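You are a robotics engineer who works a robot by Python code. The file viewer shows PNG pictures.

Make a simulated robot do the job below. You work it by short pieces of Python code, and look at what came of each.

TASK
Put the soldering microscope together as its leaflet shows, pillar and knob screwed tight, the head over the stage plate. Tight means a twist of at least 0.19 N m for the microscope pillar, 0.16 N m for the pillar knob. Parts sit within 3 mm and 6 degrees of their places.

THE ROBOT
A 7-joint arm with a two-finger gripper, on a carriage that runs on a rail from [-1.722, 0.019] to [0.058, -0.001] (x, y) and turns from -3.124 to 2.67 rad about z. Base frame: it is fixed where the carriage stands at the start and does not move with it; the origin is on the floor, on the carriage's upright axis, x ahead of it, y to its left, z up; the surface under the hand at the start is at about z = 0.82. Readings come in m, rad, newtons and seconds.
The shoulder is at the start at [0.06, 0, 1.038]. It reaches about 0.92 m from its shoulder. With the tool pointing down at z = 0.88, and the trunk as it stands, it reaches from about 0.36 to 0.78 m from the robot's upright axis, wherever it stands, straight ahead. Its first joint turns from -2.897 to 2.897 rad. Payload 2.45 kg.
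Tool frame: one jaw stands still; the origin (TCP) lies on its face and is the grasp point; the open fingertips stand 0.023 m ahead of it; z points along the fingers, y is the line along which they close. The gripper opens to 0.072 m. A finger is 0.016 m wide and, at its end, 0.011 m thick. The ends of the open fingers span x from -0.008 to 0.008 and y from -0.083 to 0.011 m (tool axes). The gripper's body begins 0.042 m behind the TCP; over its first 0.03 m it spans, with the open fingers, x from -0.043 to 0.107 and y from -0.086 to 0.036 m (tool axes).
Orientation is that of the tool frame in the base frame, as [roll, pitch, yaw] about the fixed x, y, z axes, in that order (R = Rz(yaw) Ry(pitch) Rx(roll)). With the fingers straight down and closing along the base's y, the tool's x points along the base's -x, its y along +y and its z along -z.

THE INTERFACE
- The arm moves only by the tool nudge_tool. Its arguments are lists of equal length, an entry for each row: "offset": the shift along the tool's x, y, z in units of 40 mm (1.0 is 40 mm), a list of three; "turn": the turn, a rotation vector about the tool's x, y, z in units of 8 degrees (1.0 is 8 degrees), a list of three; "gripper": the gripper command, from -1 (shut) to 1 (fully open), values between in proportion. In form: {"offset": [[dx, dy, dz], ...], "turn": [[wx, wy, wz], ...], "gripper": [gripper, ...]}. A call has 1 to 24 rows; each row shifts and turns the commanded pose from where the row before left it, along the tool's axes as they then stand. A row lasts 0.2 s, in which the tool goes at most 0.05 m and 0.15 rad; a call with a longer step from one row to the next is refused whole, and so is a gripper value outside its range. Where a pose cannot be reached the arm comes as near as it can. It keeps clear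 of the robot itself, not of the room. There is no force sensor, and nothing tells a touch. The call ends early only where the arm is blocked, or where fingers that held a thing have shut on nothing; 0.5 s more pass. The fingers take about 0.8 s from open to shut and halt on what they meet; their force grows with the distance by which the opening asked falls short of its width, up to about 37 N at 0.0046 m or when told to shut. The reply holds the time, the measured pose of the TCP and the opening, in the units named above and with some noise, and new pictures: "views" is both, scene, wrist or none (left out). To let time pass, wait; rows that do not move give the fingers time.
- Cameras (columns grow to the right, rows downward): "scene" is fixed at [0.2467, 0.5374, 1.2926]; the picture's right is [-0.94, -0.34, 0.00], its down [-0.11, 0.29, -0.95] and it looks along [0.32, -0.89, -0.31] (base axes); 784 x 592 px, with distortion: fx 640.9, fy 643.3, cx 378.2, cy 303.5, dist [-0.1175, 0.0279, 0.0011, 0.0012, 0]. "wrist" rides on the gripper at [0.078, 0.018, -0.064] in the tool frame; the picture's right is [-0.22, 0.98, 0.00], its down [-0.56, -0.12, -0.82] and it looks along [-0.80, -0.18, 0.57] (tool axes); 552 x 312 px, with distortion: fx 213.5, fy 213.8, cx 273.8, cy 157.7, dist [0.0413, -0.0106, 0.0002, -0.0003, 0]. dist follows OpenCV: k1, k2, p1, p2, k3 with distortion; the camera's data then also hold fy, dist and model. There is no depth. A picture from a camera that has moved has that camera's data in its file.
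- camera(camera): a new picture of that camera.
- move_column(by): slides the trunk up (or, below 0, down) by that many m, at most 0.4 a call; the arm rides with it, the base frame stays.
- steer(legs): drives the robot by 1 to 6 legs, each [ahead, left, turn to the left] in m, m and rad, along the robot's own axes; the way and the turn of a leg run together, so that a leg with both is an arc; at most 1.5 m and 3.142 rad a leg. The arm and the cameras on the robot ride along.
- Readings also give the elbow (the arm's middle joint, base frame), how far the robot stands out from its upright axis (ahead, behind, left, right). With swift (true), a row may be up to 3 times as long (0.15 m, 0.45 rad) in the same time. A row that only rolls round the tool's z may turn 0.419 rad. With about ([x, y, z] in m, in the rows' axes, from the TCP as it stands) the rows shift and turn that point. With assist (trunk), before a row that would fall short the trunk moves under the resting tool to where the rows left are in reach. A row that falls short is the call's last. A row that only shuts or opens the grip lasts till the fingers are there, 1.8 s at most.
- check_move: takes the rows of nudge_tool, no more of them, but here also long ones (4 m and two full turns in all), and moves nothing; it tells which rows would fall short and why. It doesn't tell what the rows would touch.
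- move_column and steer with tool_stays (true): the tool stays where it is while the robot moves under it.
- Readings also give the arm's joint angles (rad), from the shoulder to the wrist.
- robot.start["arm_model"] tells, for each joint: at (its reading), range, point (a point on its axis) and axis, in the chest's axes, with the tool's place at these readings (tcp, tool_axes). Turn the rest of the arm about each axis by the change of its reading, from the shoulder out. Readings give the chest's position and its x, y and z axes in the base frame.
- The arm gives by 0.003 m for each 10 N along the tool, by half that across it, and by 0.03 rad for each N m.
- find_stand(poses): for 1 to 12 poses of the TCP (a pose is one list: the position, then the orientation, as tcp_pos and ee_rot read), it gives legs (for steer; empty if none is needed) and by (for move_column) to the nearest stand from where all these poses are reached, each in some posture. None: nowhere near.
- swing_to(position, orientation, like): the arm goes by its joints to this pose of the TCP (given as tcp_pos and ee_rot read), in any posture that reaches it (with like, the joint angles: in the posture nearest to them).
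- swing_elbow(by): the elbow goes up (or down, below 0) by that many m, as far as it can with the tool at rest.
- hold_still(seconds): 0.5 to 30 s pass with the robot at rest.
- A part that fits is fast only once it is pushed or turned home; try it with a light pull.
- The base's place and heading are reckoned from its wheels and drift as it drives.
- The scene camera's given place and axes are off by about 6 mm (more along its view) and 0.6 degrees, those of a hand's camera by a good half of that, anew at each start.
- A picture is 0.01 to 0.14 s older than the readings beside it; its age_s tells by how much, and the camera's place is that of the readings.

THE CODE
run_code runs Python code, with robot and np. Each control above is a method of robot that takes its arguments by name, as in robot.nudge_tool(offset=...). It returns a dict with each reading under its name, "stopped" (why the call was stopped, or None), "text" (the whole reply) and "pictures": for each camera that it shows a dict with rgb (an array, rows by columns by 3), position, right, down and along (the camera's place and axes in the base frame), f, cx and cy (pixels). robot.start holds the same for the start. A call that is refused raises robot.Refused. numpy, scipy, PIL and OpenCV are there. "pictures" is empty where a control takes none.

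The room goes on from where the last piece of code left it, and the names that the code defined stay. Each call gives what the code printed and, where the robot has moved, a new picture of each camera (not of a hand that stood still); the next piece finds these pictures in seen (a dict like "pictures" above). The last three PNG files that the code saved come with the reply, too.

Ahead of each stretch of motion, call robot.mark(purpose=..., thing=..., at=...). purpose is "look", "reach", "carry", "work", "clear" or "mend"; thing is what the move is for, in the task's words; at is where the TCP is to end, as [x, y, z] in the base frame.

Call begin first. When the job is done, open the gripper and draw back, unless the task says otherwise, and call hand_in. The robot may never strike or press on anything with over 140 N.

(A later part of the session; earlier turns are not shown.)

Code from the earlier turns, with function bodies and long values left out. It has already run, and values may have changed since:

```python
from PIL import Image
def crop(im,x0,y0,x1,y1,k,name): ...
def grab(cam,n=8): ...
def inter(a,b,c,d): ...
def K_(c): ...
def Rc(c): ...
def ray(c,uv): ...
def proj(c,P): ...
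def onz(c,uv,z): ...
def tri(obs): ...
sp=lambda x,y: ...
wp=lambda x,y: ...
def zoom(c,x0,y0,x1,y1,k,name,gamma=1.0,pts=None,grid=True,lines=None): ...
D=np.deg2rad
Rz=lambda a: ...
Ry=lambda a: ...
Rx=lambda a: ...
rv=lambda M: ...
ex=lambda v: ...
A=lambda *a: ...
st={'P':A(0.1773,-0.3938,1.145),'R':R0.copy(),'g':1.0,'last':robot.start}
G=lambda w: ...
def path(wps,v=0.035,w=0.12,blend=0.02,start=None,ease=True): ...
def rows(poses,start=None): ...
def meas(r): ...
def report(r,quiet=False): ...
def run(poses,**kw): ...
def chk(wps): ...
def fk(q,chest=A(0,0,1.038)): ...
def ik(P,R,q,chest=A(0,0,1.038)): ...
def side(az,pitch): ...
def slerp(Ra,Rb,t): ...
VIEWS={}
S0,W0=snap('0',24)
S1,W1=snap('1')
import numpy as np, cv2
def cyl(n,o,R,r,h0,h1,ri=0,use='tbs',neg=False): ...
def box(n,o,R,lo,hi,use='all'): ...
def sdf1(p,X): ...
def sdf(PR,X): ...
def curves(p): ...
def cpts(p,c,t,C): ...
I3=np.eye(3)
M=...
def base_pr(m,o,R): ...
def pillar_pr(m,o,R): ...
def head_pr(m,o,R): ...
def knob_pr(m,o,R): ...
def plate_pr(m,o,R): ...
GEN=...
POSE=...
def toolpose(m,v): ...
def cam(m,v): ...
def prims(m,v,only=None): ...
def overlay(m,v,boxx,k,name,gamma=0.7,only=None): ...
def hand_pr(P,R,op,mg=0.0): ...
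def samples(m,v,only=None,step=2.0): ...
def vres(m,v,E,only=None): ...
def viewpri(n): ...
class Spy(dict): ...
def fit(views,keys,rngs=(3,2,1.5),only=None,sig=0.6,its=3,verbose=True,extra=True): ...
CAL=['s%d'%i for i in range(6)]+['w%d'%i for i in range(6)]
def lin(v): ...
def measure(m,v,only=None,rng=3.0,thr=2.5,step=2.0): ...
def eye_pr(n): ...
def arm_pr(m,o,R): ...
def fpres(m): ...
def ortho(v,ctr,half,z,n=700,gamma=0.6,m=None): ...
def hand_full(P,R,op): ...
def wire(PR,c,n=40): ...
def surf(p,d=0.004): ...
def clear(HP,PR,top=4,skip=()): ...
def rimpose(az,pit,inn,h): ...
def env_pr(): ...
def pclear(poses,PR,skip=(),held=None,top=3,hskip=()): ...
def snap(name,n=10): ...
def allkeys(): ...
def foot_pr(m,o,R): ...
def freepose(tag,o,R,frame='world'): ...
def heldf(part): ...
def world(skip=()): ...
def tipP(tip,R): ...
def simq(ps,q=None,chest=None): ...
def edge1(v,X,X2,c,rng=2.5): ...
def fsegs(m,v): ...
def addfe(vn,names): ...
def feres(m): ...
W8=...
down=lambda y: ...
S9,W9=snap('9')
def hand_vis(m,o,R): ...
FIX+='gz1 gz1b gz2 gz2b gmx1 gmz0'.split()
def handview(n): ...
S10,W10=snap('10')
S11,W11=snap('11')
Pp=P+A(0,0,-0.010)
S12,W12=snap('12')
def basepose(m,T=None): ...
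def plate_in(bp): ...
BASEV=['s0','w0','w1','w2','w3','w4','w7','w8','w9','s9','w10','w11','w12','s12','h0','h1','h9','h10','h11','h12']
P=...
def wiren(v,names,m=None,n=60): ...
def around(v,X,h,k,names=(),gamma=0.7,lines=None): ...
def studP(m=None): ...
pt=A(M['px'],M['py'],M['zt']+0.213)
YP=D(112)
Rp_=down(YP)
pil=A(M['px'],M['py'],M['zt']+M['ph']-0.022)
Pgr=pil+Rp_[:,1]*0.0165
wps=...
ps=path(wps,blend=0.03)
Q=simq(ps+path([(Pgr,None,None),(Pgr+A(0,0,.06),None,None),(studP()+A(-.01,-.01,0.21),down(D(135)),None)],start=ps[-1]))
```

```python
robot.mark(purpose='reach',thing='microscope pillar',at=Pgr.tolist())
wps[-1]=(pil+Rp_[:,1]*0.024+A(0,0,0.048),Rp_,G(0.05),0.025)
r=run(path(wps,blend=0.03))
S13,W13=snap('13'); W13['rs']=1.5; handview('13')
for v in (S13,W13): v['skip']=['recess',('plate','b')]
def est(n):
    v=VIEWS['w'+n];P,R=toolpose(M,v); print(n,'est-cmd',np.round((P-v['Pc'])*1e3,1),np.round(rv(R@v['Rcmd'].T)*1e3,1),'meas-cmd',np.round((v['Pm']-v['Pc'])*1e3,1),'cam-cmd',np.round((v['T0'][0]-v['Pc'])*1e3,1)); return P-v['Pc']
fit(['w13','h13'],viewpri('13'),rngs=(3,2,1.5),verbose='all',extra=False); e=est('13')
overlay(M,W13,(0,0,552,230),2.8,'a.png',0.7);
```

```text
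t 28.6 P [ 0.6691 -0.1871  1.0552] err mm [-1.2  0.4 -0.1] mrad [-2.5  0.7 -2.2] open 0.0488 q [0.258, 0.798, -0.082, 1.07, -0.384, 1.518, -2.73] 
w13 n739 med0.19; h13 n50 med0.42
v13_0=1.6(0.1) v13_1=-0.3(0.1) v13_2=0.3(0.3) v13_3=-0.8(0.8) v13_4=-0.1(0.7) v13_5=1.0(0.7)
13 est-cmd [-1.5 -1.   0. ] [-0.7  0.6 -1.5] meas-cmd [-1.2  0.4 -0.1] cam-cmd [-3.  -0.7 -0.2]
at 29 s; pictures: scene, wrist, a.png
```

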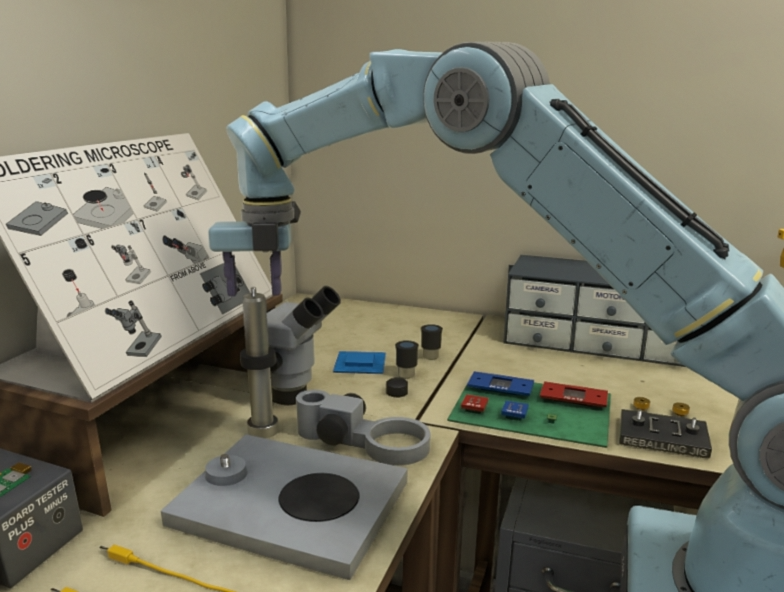

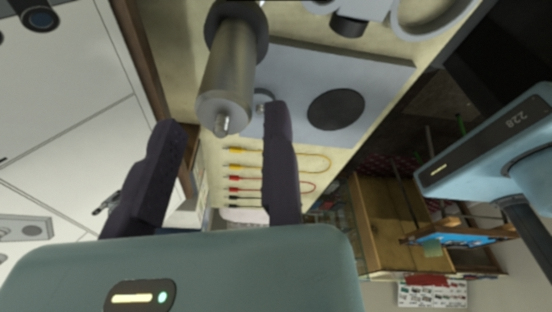

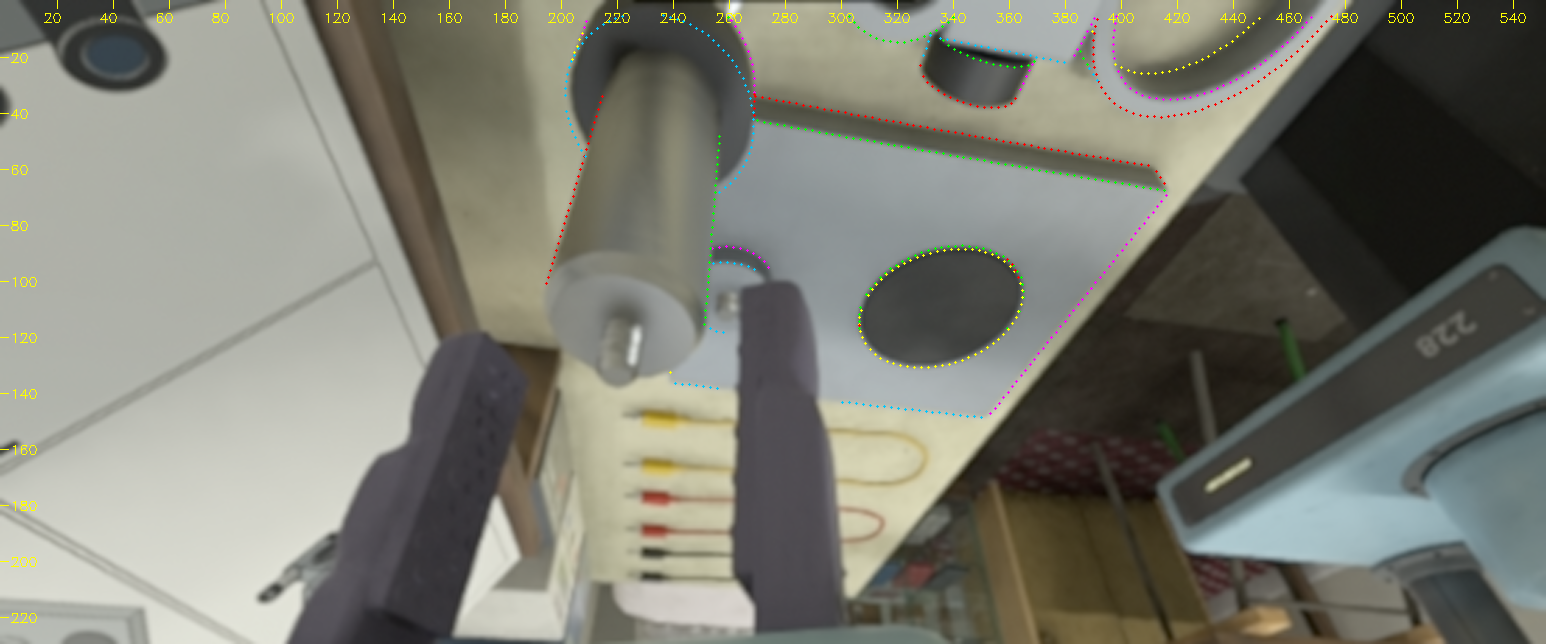

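```python
def pillar_pr(m,o,R):
    return [cyl('pfoot',o,R,m['pfr'],0,m['pfh']),cyl('pshaft',o,R,m['pr'],m['pfh'],m['ph']-m['pch'],use='st'),cyl('ptop',o,R,m['ptr'],m['ph']-m['pch'],m['ph'],use='t'),
      cyl('pcollar',o,R,m['pcr'],m['pc0'],m['pc1']),cyl('pstud',o,R,m['psr'],m['ph'],m['ph']+m['psh'],use='')]
GEN['pillar']=pillar_pr; M.update(pch=0.003,ptr=0.014); FIX.remove('ph')
for v in VIEWS.values():
    if v['name']!='w13': v['skip']=list(v.get('skip',[]))+['ptop',('pshaft','t')]
BASEV+=['w13','h13']
fit(BASEV,allkeys(),rngs=(2,1.5,1.2),verbose=CAL+'px py ph pch ptr pr pcr bx by sx zt fy0 fo'.split()); e=est('13')
Image.fromarray(around(W13,A(M['px'],M['py'],M['zt']+.2095),45,10,['pstud','ptop','pshaft'])).save('a.png')
pil=A(M['px'],M['py'],M['zt']+M['ph']-0.022)-e
Pgr=pil+Rp_[:,1]*0.0162
ps=path([(pil+Rp_[:,1]*0.021+A(0,0,0.002),None,G(0.044),0.02),(Pgr,None,G(0.040),0.004)])+[(Pgr,Rp_,-1.)]
r=run(ps)
S14,W14=snap('14'); W14['rs']=1.5; handview('14')
overlay(M,W14,(0,0,552,260),2.8,'b.png',0.7);
```

```text
s0 n1767 med0.14; w0 n903 med0.12; w1 n1498 med0.15; w2 n912 med0.24; w3 n326 med0.15; w4 n217 med0.13; w7 n484 med0.12; w8 n716 med0.19; w9 n893 med0.13; s9 n1385 med0.13; w10 n830 med0.27; w11 n543 med0.11; w12 n548 med0.10; s12 n1165 med0.14; h0 n46 med0.46; h1 n40 med0.36; h9 n52 med0.29; h10 n56 med0.28; h11 n58 med0.22; h12 n56 med0.29; w13 n836 med0.14; h13 n51 med0.49; x n60 med0.32
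zt=819.9(0.3) bx=572.3(0.2) by=-32.1(0.2) sx=89.3(0.1) px=692.4(0.2) py=-178.4(0.2) pr=15.9(0.0) ph=209.9(0.4) pcr=24.8(0.1) s0=-0.9(0.7) s1=10.5(0.6) s2=6.8(0.6) s3=9.8(0.4) s4=2.5(0.4) s5=-0.0(0.7) w0=-1.3(0.2) w1=4.9(0.2) w2=2.3(0.3) w3=-0.0(0.6) w4=-8.0(0.6) w5=-1.0(0.8) fo=1.4(0.2) fy0=0.4(0.2) pch=4.1(0.3) ptr=14.0(0.1)
13 est-cmd [-1.7 -0.6 -0.2] [-1.2  0.9 -1.1] meas-cmd [-1.2  0.4 -0.1] cam-cmd [-3.  -0.7 -0.2]
t 30.6 P [ 0.6791 -0.184   1.0076] err mm [ 0.  -0.1 -0.4] mrad [-2.5  0.7 -0.2] open 0.0317 q [0.257, 0.855, -0.068, 1.101, -0.349, 1.403, -2.674]
at 31 s; pictures: scene, wrist, a.png, b.png
```

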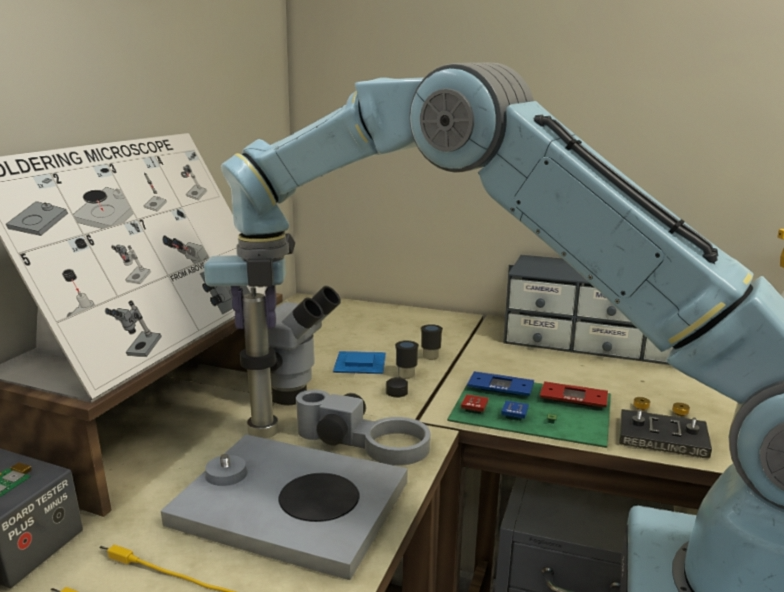

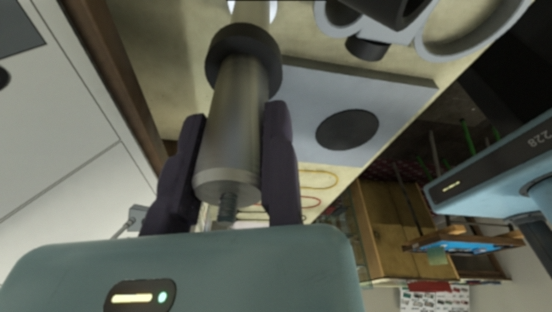

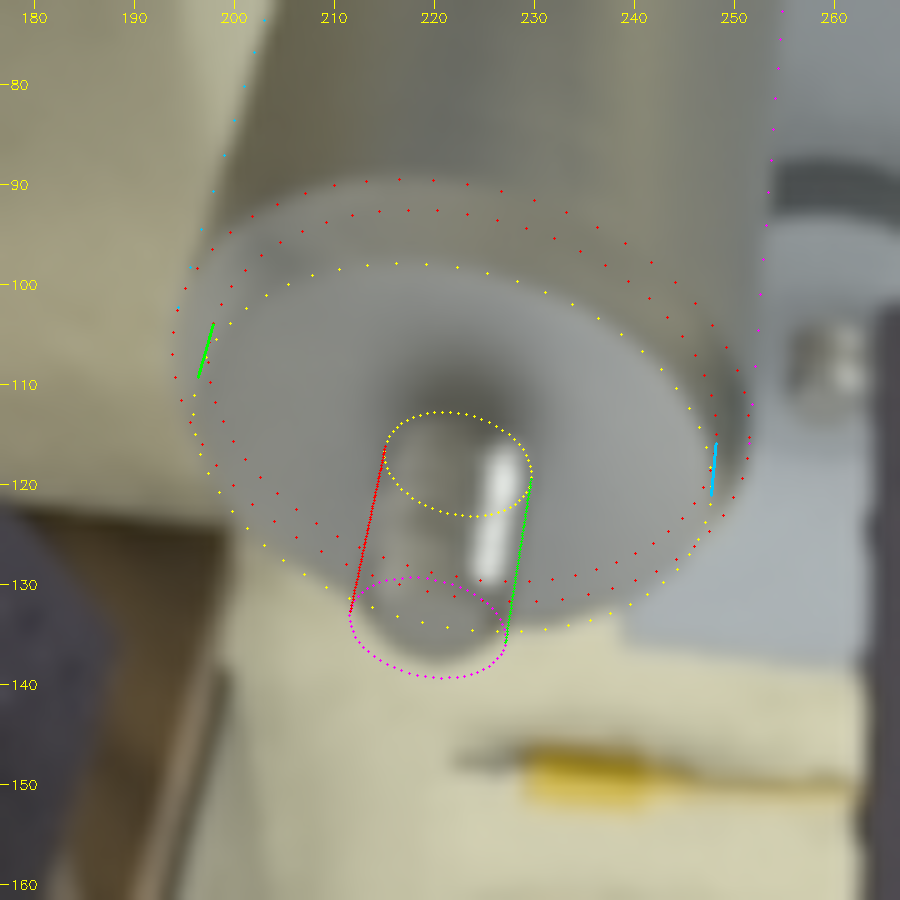

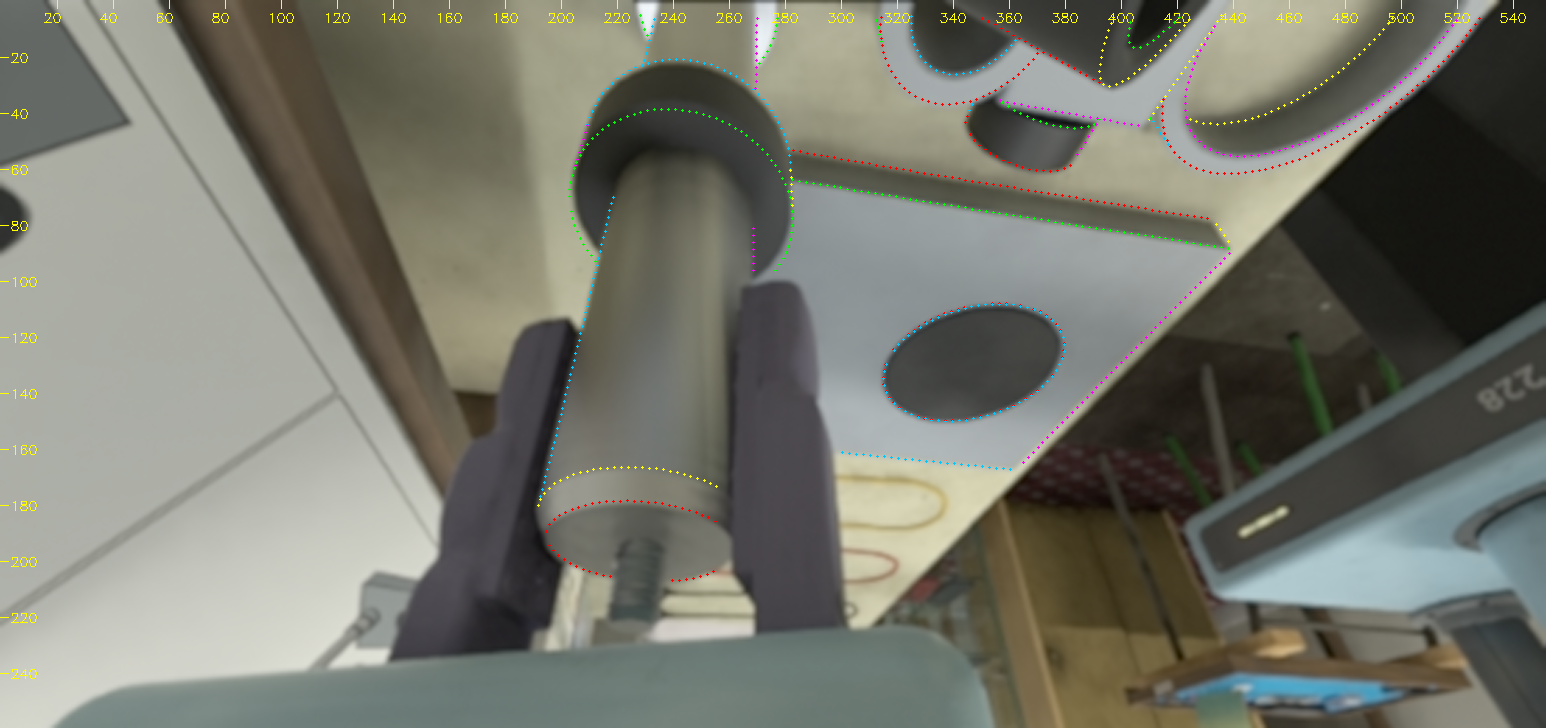

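```python
SK=['recess',('plate','b')]
_snap2=snap
def snap(name,n=10):
    s_,w_=_snap2(name,n); w_['rs']=1.5; s_['skip']=SK+['ptop',('pshaft','t')]; w_['skip']=list(SK); handview(name); return s_,w_
for v in (S14,W14): v['skip']=list(SK)
fit(['w14','h14'],viewpri('14'),rngs=(2,1.5),verbose='all',extra=False); e=est('14')
def inhand(part,tag,v):
    T=toolpose(M,v); o,R=POSE[part](M,T); f,ks=freepose(tag,T[1].T@(o-T[0]),T[1].T@R,'tool'); POSE[part]=f; print('in hand',T[1].T@(o-T[0])); return ks
kp=inhand('pillar','pi14',W14)
oh,_=POSE['pillar'](M,(np.zeros(3),I3))
Y0=D(138); Rs=down(Y0); sP=studP()
Pab=sP+A(0,0,0.0135+0.007)-Rs@oh-e
robot.mark(purpose='carry',thing='microscope pillar',at=(Pab-A(0,0,0.01)).tolist())
P=st['P']
wps=[(P+A(-0.002,0.005,0.04),None,None,0.02),(P+A(-0.012,0.06,0.062),down(D(122)),None,0.03),(Pab+A(0,-0.012,0.004),Rs,None,0.025),(Pab,Rs,None,0.01)]
ps=path(wps); pclear(ps,world(['pillar']),held=heldf('pillar'))
```

```text
w14 n1087 med0.19; h14 n52 med0.18
v14_0=1.2(0.0) v14_1=0.4(0.0) v14_2=-0.5(0.1) v14_3=-1.7(0.4) v14_4=0.5(0.3) v14_5=3.6(0.5)
14 est-cmd [-1.3 -0.9 -0.6] [-2.   1.8  1.3] meas-cmd [ 0.  -0.1 -0.4] cam-cmd [-2.4 -1.3 -0.1]
in hand [-0.0007 -0.0164  0.1875]
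[ 0.679 -0.183  1.014] pfoot-table 6.7, pshaft-table 23.8, pfoot-base 25.6
[ 0.678 -0.181  1.031] pfoot-base 23.5, pfoot-table 23.6, pshaft-base 30.3
[ 0.676 -0.173  1.048] pfoot-base 18.7, pfoot-arm 33.2, pcollar-leaflet 35.4
[ 0.672 -0.15   1.059] pfoot-base 30.3, pcollar-shelf 41.2, pshaft-leaflet 42.9
[ 0.667 -0.125  1.068] pfoot-base 36.1, pshaft-base 43.0, pshaft-leaflet 46.1
[ 0.662 -0.101  1.069] pfoot-base 26.8, pshaft-base 36.9, pshaft-leaflet 51.2
[ 0.657 -0.077  1.068] pfoot-base 12.4, pshaft-base 29.4, pshaft-leaflet 55.1
[ 0.653 -0.058  1.067] pfoot-base 10.9, pshaft-base 27.9, pshaft-leaflet 58.6
[ 0.652 -0.048  1.064] pfoot-base 14.4, pshaft-base 25.6, pfoot-table 56.9
[ 0.652 -0.045  1.063] pfoot-base 15.2, pshaft-base 24.6, pfoot-table 56.0
at 31 s; pictures: none, as the robot has not moved
```

```python
r=run(ps)
S15,W15=snap('15')
fit(['w15','h15','s15'],viewpri('15')+kp,rngs=(3,2,1.5),verbose='all',extra=False); e=est('15')
def partpose(part,v): return v['pose'][part](M,toolpose(M,v))
o,Rp=partpose('pillar',W15); print('foot-stud',(o-studP())*1e3,'axis',Rp[:,2],'inhand',POSE['pillar'](M,(np.zeros(3),I3)))
overlay(M,W15,(130,0,400,230),4.5,'a.png',0.7);overlay(M,S15,(170,270,290,495),5.5,'b.png',0.7);
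```

```text
t 33.3 P [ 0.6523 -0.046   1.0615] err mm [-0.  -1.1 -2. ] mrad [ 0.4 -0.4  5. ] open 0.0317 q [0.091, 0.663, 0.028, 1.306, -0.412, 1.384, -2.868] 
w15 n552 med0.17; h15 n62 med0.67; s15 n1765 med0.16
v15_0=1.3(0.2) v15_1=0.2(0.2) v15_2=-0.6(0.2) v15_3=-2.0(1.0) v15_4=0.1(0.8) v15_5=1.3(1.1) pi14_0=-0.1(0.2) pi14_1=0.1(0.1) pi14_2=0.1(0.1) pi14_3=-0.2(1.1) pi14_4=-0.4(1.7) pi14_5=37.0(35.3)
15 est-cmd [-0.6 -0.7 -1.9] [0.3 1.1 4. ] meas-cmd [-0.  -1.1 -2. ] cam-cmd [-1.9 -1.  -1.3]
foot-stud [ 0.2784  0.2545 19.107 ] axis [ 0.0007 -0.003   1.    ] inhand (array([-0.0007, -0.0163,  0.1876]), array([[ 0.4098, -0.9122,  0.0015],
       [-0.9122, -0.4098,  0.0023],
       [-0.0015, -0.0023, -1.    ]]))
at 33 s; pictures: scene, wrist, a.png, b.png
```

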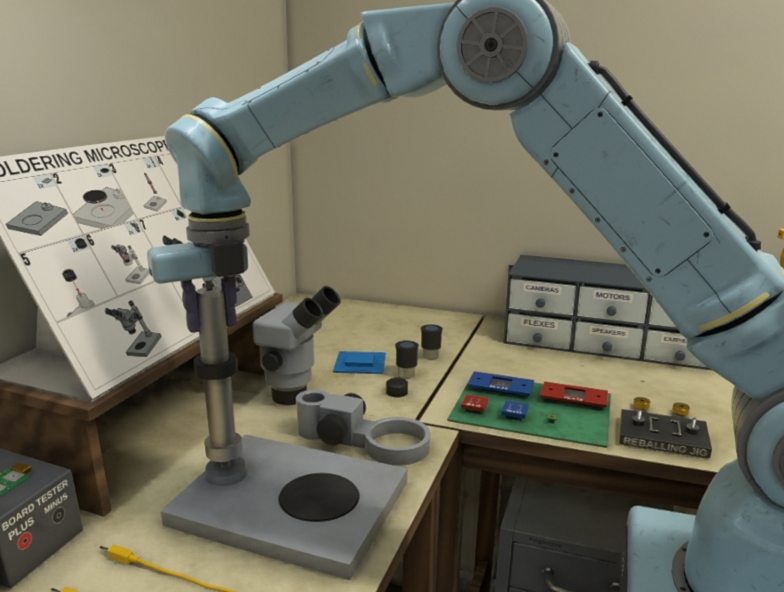

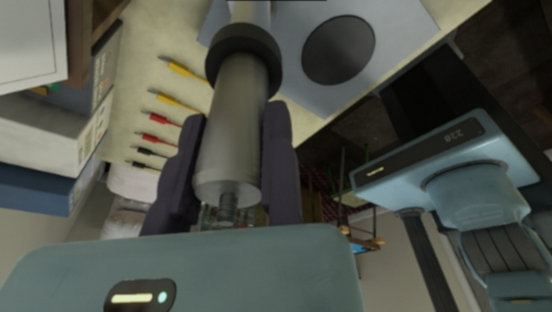

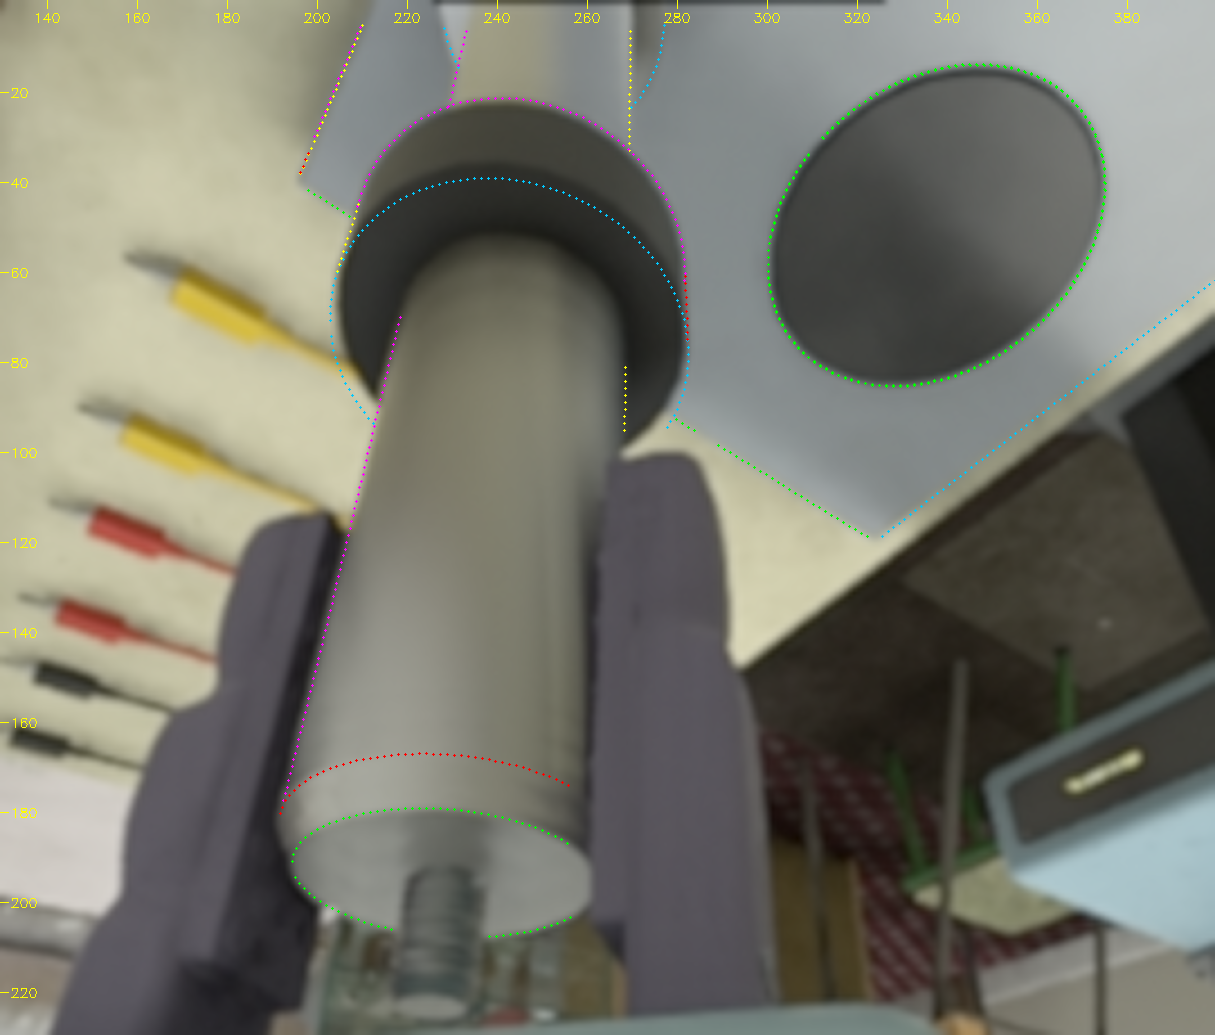

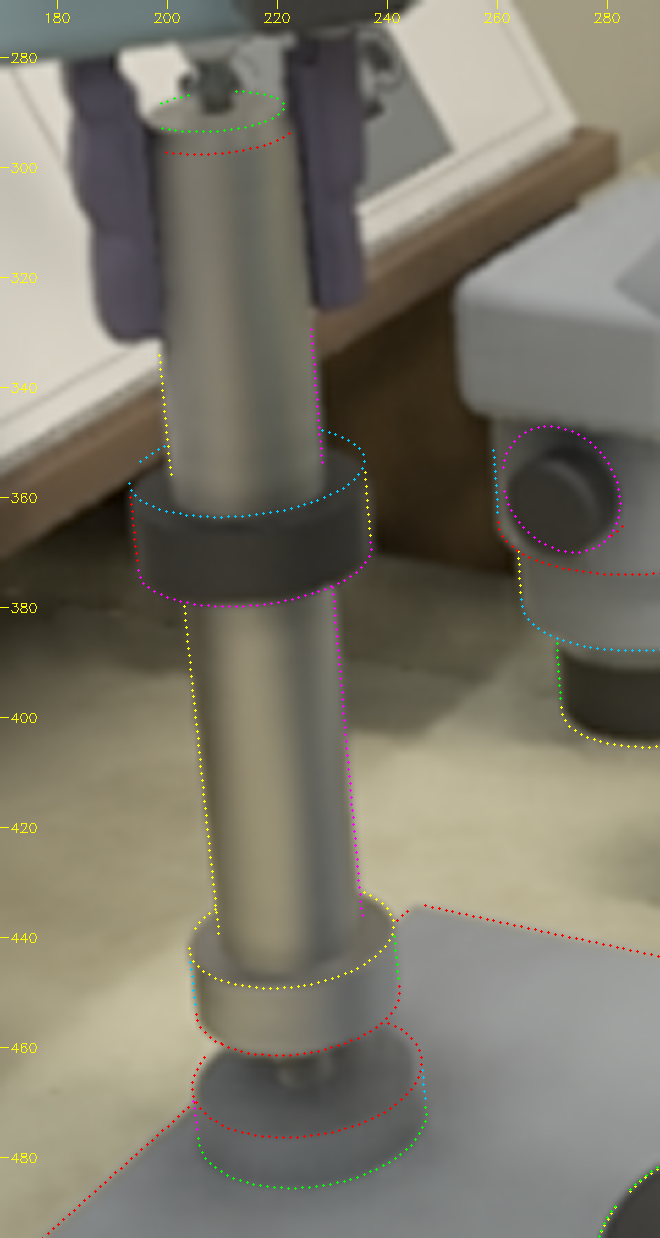

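```python
M['pc1']=0.127; M['hkz']=0.089
BASEV+=['w14','h14','w15','h15','s15']
def keys_for(views):
    used=set()
    for n in views:
        s_=Spy(M); cam(s_,VIEWS[n]); prims(s_,VIEWS[n]); used|=s_.used
    s_=Spy(M); feres(s_); used|=s_.used
    return [k for k in allkeys() if k in used]
fit(BASEV,keys_for(BASEV),rngs=(1.5,1.2),verbose=CAL+kp+'pc0 pc1 ph pcr bx by sx zt'.split()); e=est('15')
o,Rp=partpose('pillar',W15); d=o-studP(); print('foot-stud',d*1e3,'axis',Rp[:,2])
Pt=st['P']-d*A(1,1,0)+A(0,0,-0.012)
r=run(path([(Pt+A(0,0,0.008),None,None,0.004),(Pt,None,None,0.003)]))
def look(n,keys=(),rngs=(3,2,1.5),views='whs',**kw):
    S,W=snap(n); fit([c+n for c in views],viewpri(n)+list(keys),rngs=rngs,verbose=list(keys) or ['-'],extra=False,**kw); return S,W,est(n)
S16,W16,e=look('16')
o,Rp=partpose('pillar',W16); print('foot-stud',(o-studP())*1e3,'axis',Rp[:,2])
overlay(M,S16,(190,420,265,495),12,'b.png',0.7);
```

```text
s0 n1769 med0.14; w0 n902 med0.12; w1 n1491 med0.15; w2 n913 med0.26; w3 n327 med0.15; w4 n217 med0.14; w7 n488 med0.13; w8 n721 med0.18; w9 n892 med0.13; s9 n1392 med0.14; w10 n826 med0.27; w11 n540 med0.10; w12 n543 med0.10; s12 n1169 med0.14; h0 n46 med0.27; h1 n40 med0.40; h9 n52 med0.29; h10 n56 med0.29; h11 n58 med0.25; h12 n56 med0.24; w13 n838 med0.12; h13 n54 med0.33; w14 n1095 med0.15; h14 n52 med0.15; w15 n582 med0.12; h15 n62 med0.64; s15 n1742 med0.16; x n60 med0.33
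zt=820.0(0.3) bx=572.2(0.2) by=-32.0(0.2) sx=89.4(0.1) ph=209.7(0.2) pcr=25.0(0.1) pc0=109.8(0.2) pc1=125.8(0.2) s0=-1.3(0.6) s1=10.7(0.6) s2=7.2(0.5) s3=10.1(0.3) s4=2.6(0.4) s5=0.2(0.7) w0=-1.3(0.1) w1=4.8(0.1) w2=2.3(0.2) w3=-0.3(0.5) w4=-8.2(0.5) w5=-1.5(0.7) pi14_0=-0.1(0.3) pi14_1=0.1(0.2) pi14_2=-0.0(0.3) pi14_3=-1.3(1.3) pi14_4=0.9(2.1) pi14_5=0.7(100.0)
15 est-cmd [-0.6 -0.8 -1.8] [0.8 1.  4.1] meas-cmd [-0.  -1.1 -2. ] cam-cmd [-1.9 -1.  -1.3]
foot-stud [ 0.199   0.1997 19.2349] axis [ 0.0005 -0.0019  1.    ]
t 34.8 P [ 0.6531 -0.0441  1.0502] err mm [ 1.   1.  -1.3] mrad [ 0.4 -0.4  5. ] open 0.0317 q [0.093, 0.67, 0.03, 1.326, -0.401, 1.347, -2.852] 
w16 n605 med0.18; h16 n66 med0.71; s16 n1761 med0.16

16 est-cmd [-0.7 -0.2 -1.1] [-0.3 -0.5  4.4] meas-cmd [ 1.   1.  -1.3] cam-cmd [-2.2 -1.4 -0.6]
foot-stud [0.1708 0.4026 7.9969] axis [-0.001  -0.0008  1.    ]
at 35 s; pictures: scene, wrist, b.png
```

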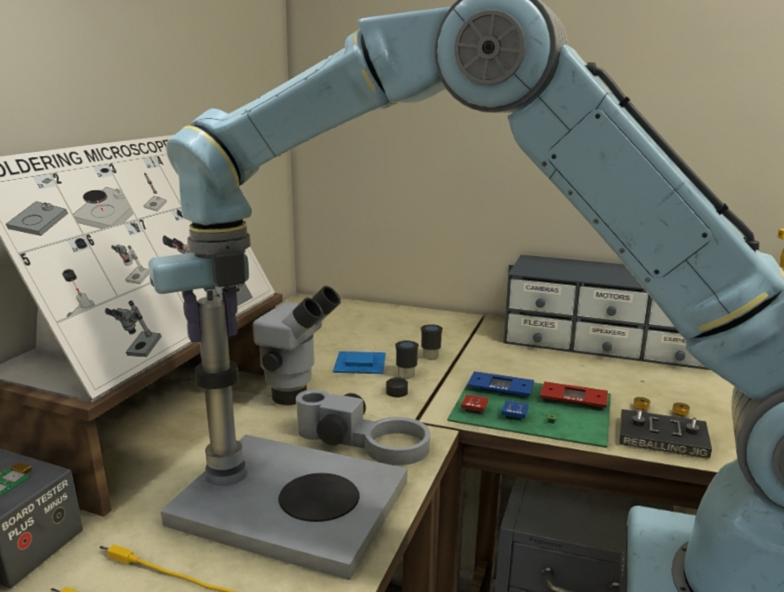

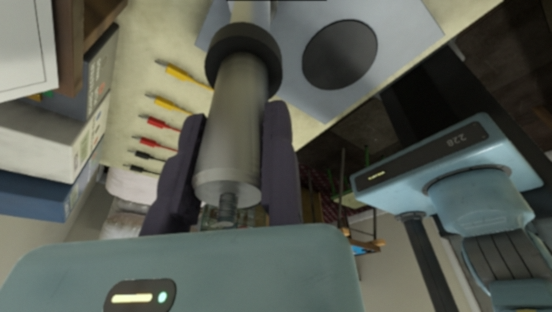

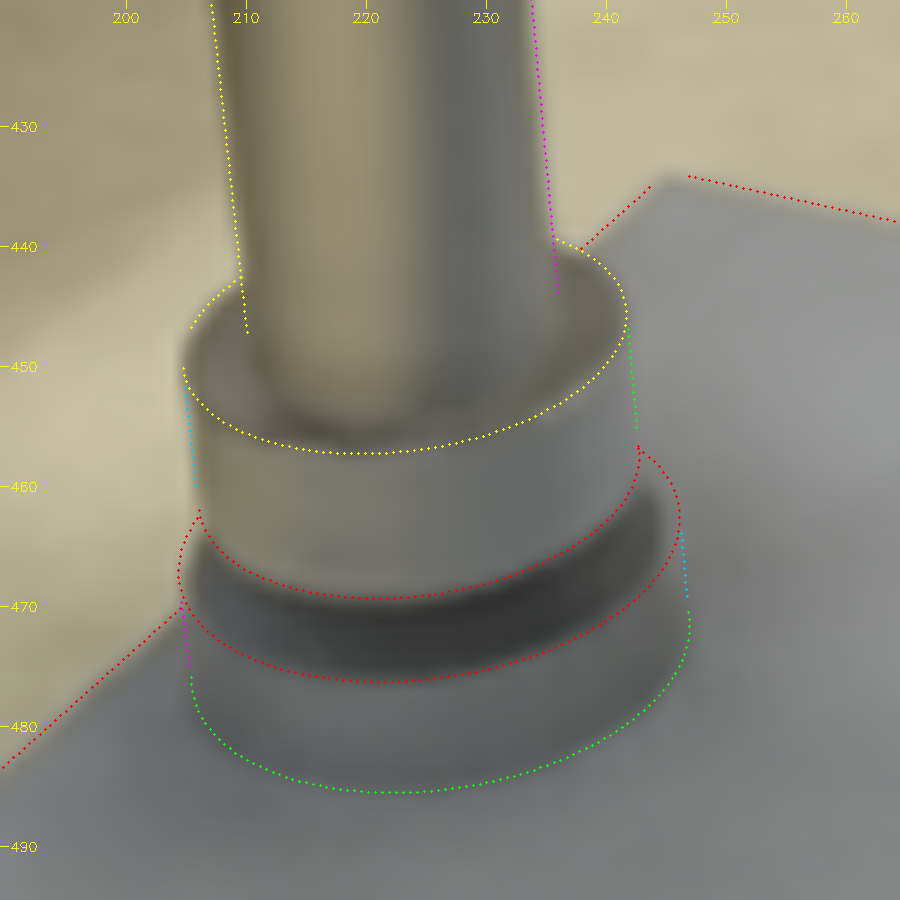

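```python
Pt=st['P']+A(0,0,-0.003)
robot.mark(purpose='work',thing='microscope pillar',at=Pt.tolist())
r=run([(st['P']+A(0,0,-0.0015),st['R'],-1.),(Pt,st['R'],-1.)])
S17,W17,e=look('17')
o,Rp=partpose('pillar',W17); print('foot-stud',(o-studP())*1e3,'axis',Rp[:,2])
print(r['text'])
```

```text
t 35.5 P [ 0.6529 -0.0448  1.0495] err mm [0.8 0.3 1. ] mrad [-2.5 -0.4  4. ] open 0.0317 q [0.093, 0.675, 0.031, 1.325, -0.401, 1.347, -2.852] 
w17 n606 med0.15; h17 n63 med0.70; s17 n1764 med0.15

17 est-cmd [-0.2 -0.4  0.6] [-1.2  0.4  3.5] meas-cmd [0.8 0.3 1. ] cam-cmd [-1.  -1.1  0.3]
foot-stud [0.4899 0.053  6.6123] axis [-0.0001  0.0001  1.    ]
clock: 35.5
tcp_pos: [0.6529, -0.0448, 1.0495]
ee_rot: [3.14, -0.002, -0.729]
opening: 0.0317
joint angles: [0.093, 0.675, 0.031, 1.325, -0.401, 1.347, -2.852]
elbow: [0.3423, -0.0271, 1.3314]
joints allow a turn about the tool's z of: [6.283, -0.349]
trunk travel left (down, up): [-0.521, 0.069]
robot x, y, heading: [-0.0025, -0.0012, 0.003]
stands out: [0.723, 1.933, 0.219, 0.219]
chest position: [-0.0008, 0.0007, 1.0373]
chest axes: [[1.0, 0.0001, -0.0005], [-0.0001, 1.0, -0.0001], [0.0005, 0.0001, 1.0]]
at 36 s; pictures: scene, wrist
```

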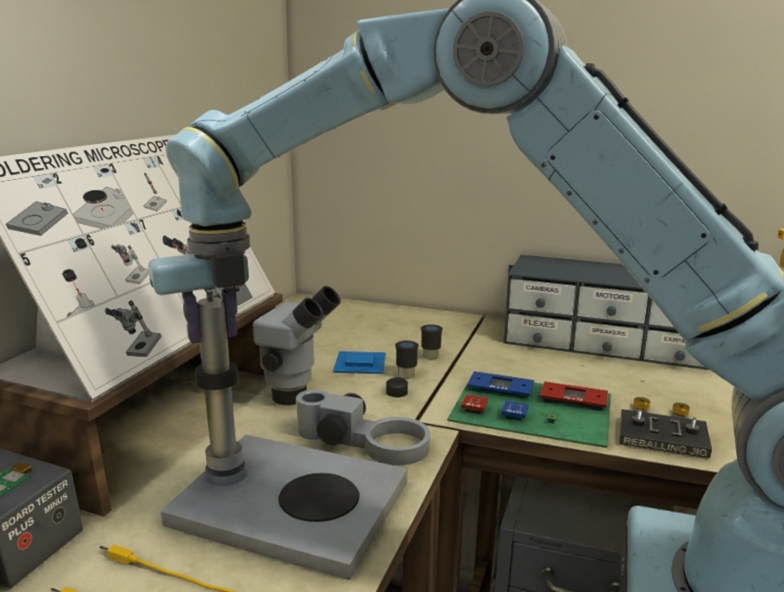

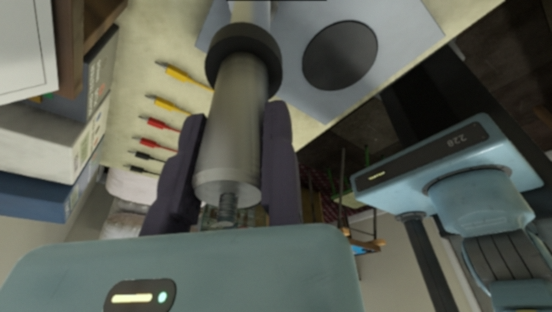

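```python
def roll(ang,ab,dz=0.,g=None,wmax=0.38,tail=(),ease=True):
    "turn about the tool's z through the point ab (tool axes); dz along the tool"
    g=st['g'] if g is None else g
    n=int(np.ceil(abs(ang)/wmax-1e-9))+(1 if ease and abs(ang)>wmax else 0)
    w=np.ones(n)
    if n>2 and ease: w[0]=w[-1]=0.5
    w/=w.sum()
    off=[[0,0,dz*x/0.04] for x in w]; tr=[[0,0,ang*x/D(8)] for x in w]; gs=[g]*n
    for g2 in tail: off.append([0,0,0]);tr.append([0,0,0]);gs.append(g2)
    r=robot.nudge_tool(offset=off,turn=tr,gripper=gs,about=[float(x) for x in ab])
    c=st['P']+st['R']@ab+st['R'][:,2]*dz; st['R']=st['R']@Rz(ang); st['P']=c-st['R']@ab; st['g']=gs[-1]
    report(r)
    if r['stopped'] or 'short' in r['text']: print(r['text']); raise RuntimeError('stopped')
    return r
oh,Rh=POSE['pillar'](M,(np.zeros(3),I3)); ax_=oh+Rh[:,2]*0.1875; print(oh,ax_)
AB=A(ax_[0],ax_[1],0)
try: r=roll(D(160),AB,dz=0.0007)
except robot.Refused as x:
    print(x); r=roll(D(160),AB)
S18,W18,e=look('18')
o,Rp=partpose('pillar',W18); print('foot-stud',(o-studP())*1e3,'axis',Rp[:,2])
overlay(M,S18,(150,400,420,590),5,'b.png',0.7);
```

```text
[-0.0008 -0.0163  0.1875] [-0.0008 -0.0161 -0.    ]
row 1 steps farther than a row can; nothing moved
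Traceback (most recent call last):
  File "code47", line 20, in <module>
    print(x); r=roll(D(160),AB)
                ~~~~^^^^^^^^^^^
  File "code47", line 11, in roll
    r=robot.nudge_tool(offset=off,turn=tr,gripper=gs,about=[float(x) for x in ab])
Refused: row 1 steps farther than a row can; nothing moved
at 36 s; pictures: scene, wrist
```

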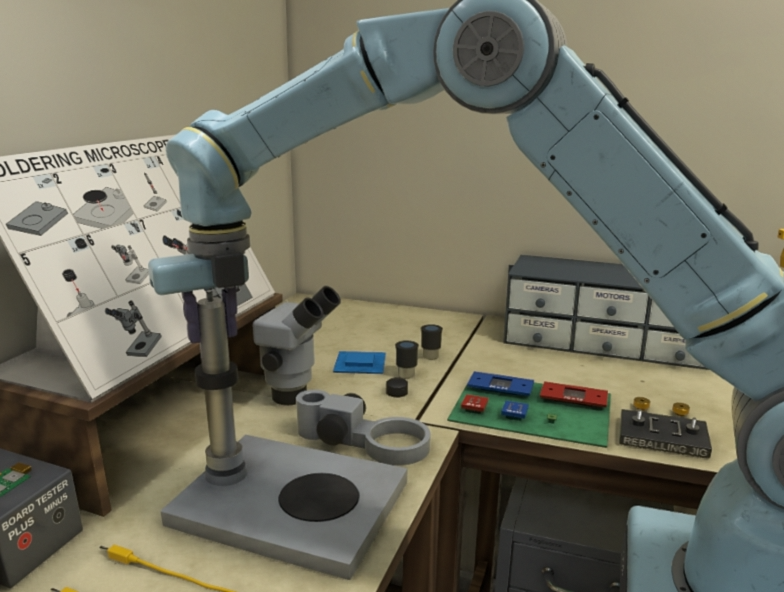

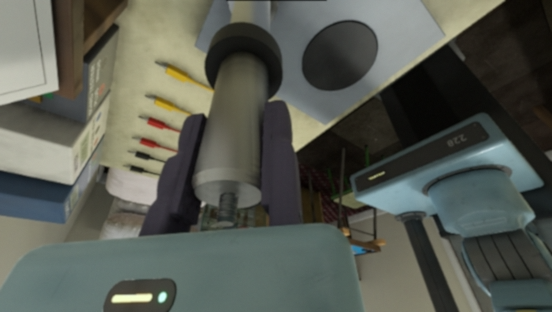

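```python
def rollposes(ang,ab,dz=0.,g=None,wmax=0.148,start=None):
    P,R,g0=start or (st['P'],st['R'],st['g']); g=g0 if g is None else g
    n=int(np.ceil(abs(ang)/wmax-1e-9)); n+= n>2
    w=np.ones(n)
    if n>3: w[0]=w[-1]=0.5
    s=np.cumsum(w)/w.sum(); c=P+R@ab
    return [(c+R[:,2]*dz*t-R@Rz(ang*t)@ab,R@Rz(ang*t),g) for t in s]
AB=A(-0.0007,-0.016,0)
r=run(rollposes(D(195),AB,dz=0.0009))
S18,W18,e=look('18')
o,Rp=partpose('pillar',W18); print('foot-stud',(o-studP())*1e3,'axis',Rp[:,2])
overlay(M,S18,(150,400,420,590),5,'b.png',0.7);
```

```text
t 40.6 P [ 0.6755 -0.0228  1.0493] err mm [0.1 0.6 1.7] mrad [ 0.  -1.9  1.2] open 0.0317 q [-0.367, 0.862, -0.831, 1.213, 0.157, 1.567, 0.103] 
w18 n905 med0.20; h18 n19 med0.33; s18 n1769 med0.15

18 est-cmd [-0.5 -0.1  0.6] [-0.5 -2.8  1.9] meas-cmd [0.1 0.6 1.7] cam-cmd [-0.1  0.2 -0.1]
foot-stud [ 0.6269 -0.109   5.7158] axis [-0.0021  0.0014  1.    ]
at 41 s; pictures: scene, wrist, b.png
```

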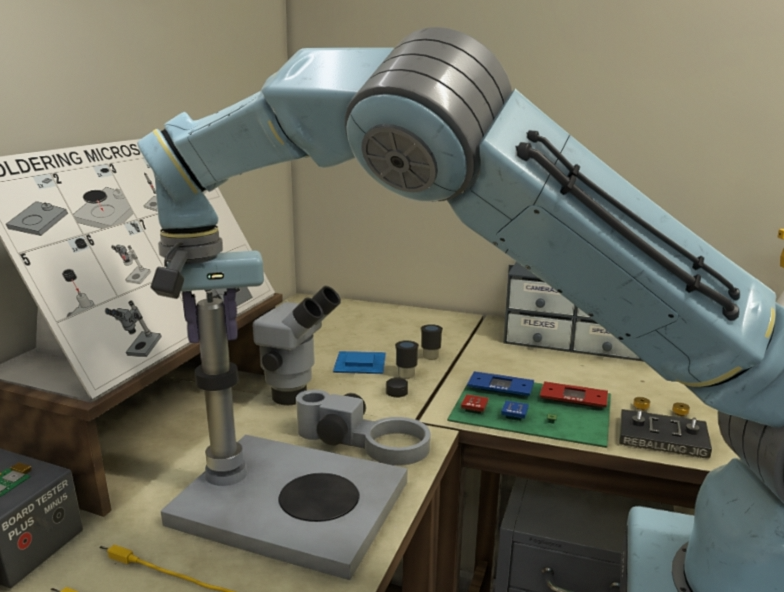

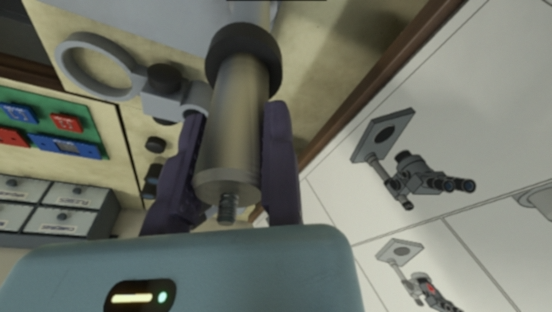

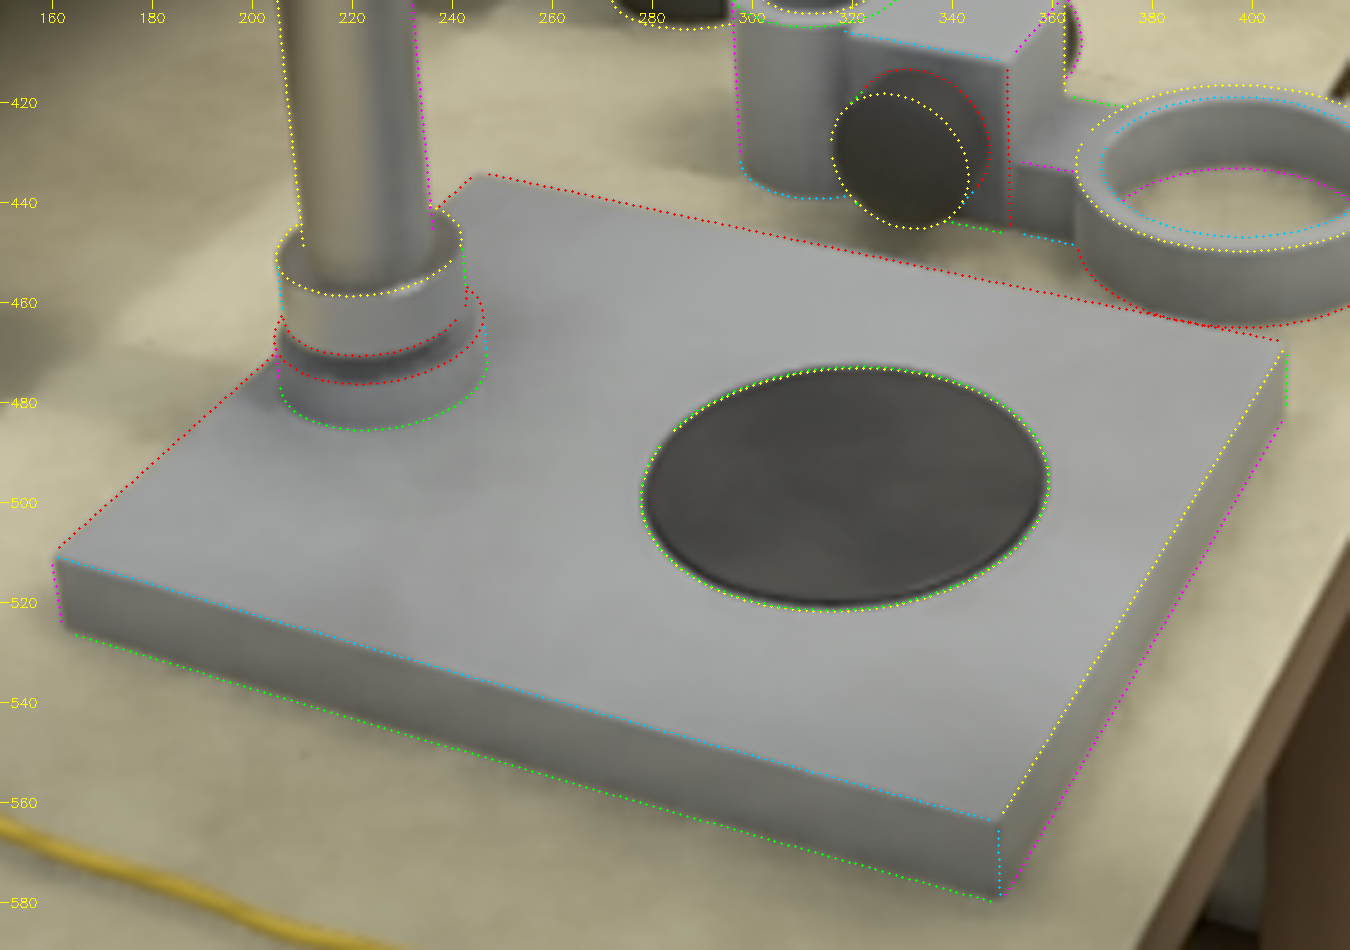

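```python
r=run(rollposes(D(165),AB,dz=0.0008)); print(r['text'])
S19,W19,e=look('19')
o,Rp=partpose('pillar',W19); print('foot-stud',(o-studP())*1e3,'axis',Rp[:,2])
```

```text
t 45.3 P [ 0.6538 -0.0445  1.0475] err mm [1.7 0.6 0.7] mrad [-0.2 -2.6 -9. ] open 0.0317 q [-0.541, 1.243, -1.644, 1.33, 0.538, 2.121, 2.33] 
clock: 45.3
tcp_pos: [0.6538, -0.0445, 1.0475]
ee_rot: [-3.14, -0.002, -0.742]
opening: 0.0317
joint angles: [-0.541, 1.243, -1.644, 1.33, 0.538, 2.121, 2.33]
elbow: [0.4078, 0.163, 1.1718]
joints allow a turn about the tool's z of: [1.222, -6.283]
trunk travel left (down, up): [-0.521, 0.069]
robot x, y, heading: [-0.0025, -0.0012, 0.003]
stands out: [0.722, 1.933, 0.241, 0.218]
chest position: [-0.0006, 0.0006, 1.0376]
chest axes: [[1.0, 0.0, -0.0007], [0.0, 1.0, 0.0], [0.0007, 0.0, 1.0]]
w19 n593 med0.15; h19 n37 med0.85; s19 n1551 med0.15

19 est-cmd [-0.3 -0.6  0.4] [ 0.5  0.2 -9.9] meas-cmd [1.7 0.6 0.7] cam-cmd [-0.7 -1.  -0.1]
foot-stud [0.6021 0.0187 4.7986] axis [-0.0003 -0.0016  1.    ]
at 45 s; pictures: scene, wrist
```

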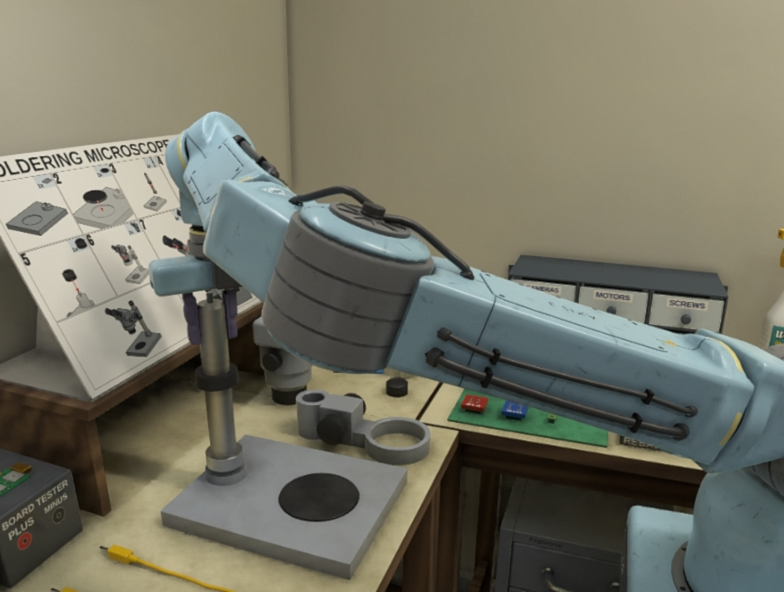

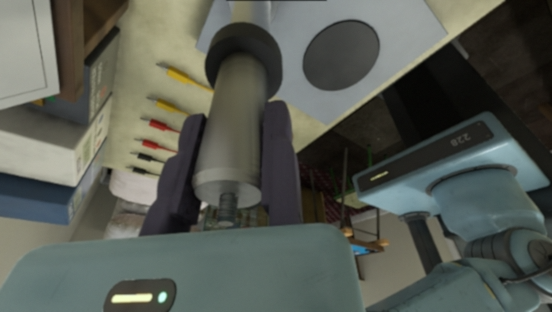

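```python
def windback(ang,ab,width,gap=0.008,gclose=-1.,n=19,dz=0.):
    P,R=st['P'],st['R']; c=P+R@ab; go=G(width+2*gap); ab2=ab+A(0,-gap,0)
    w=np.ones(n); w[[0,-1]]=0.3; w[[1,-2]]=0.7; s=np.cumsum(w)/w.sum()
    ps=[(P,R,go),(c-R@ab2,R,go)]+[(c+R[:,2]*dz*t-R@Rz(-ang*t)@ab2,R@Rz(-ang*t),go) for t in s]
    R2=R@Rz(-ang); c=c+R[:,2]*dz
    ps+=[(c-R2@(ab+A(0,-gap*0.4,0)),R2,go),(c-R2@ab,R2,go)]
    if gclose is not None: ps+=[(c-R2@ab,R2,gclose)]
    return ps
r=run(windback(D(360),AB,0.032),swift=True)
S20,W20=snap('20')
M.update(pgap=0.0048,pox=0.0004,poy=0.)
def pillar_on(bp,key):
    def f(m,T):
        o,R=bp(m,T); return o+R@A(m['sx']+m['pox'],m['poy'],m['bh']+m['bossh']+m[key]),R
    return f
M['pgap20']=0.0048
for v in (S20,W20): v['pose']['pillar']=pillar_on(POSE['base'],'pgap20')
fit(['w20','h20','s20'],viewpri('20')+['pgap20','pox','poy'],verbose=['pgap20','pox','poy'],extra=False);e=est('20')
```

```text
t 51.0 P [ 0.6537 -0.0444  1.0477] err mm [1.6 0.7 0.9] mrad [-1.1 -0.3  2. ] open 0.0317 q [0.105, 0.675, 0.052, 1.328, -0.415, 1.342, -2.838] 
w20 n609 med0.13; h20 n63 med0.69; s20 n1762 med0.15
pgap20=4.7(0.1) pox=0.7(0.1) poy=-0.3(0.2)
20 est-cmd [-0.3 -0.5  0.6] [-0.6  0.6  2.4] meas-cmd [1.6 0.7 0.9] cam-cmd [-1.8 -2.8  0.6]
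at 51 s; pictures: scene, wrist
```

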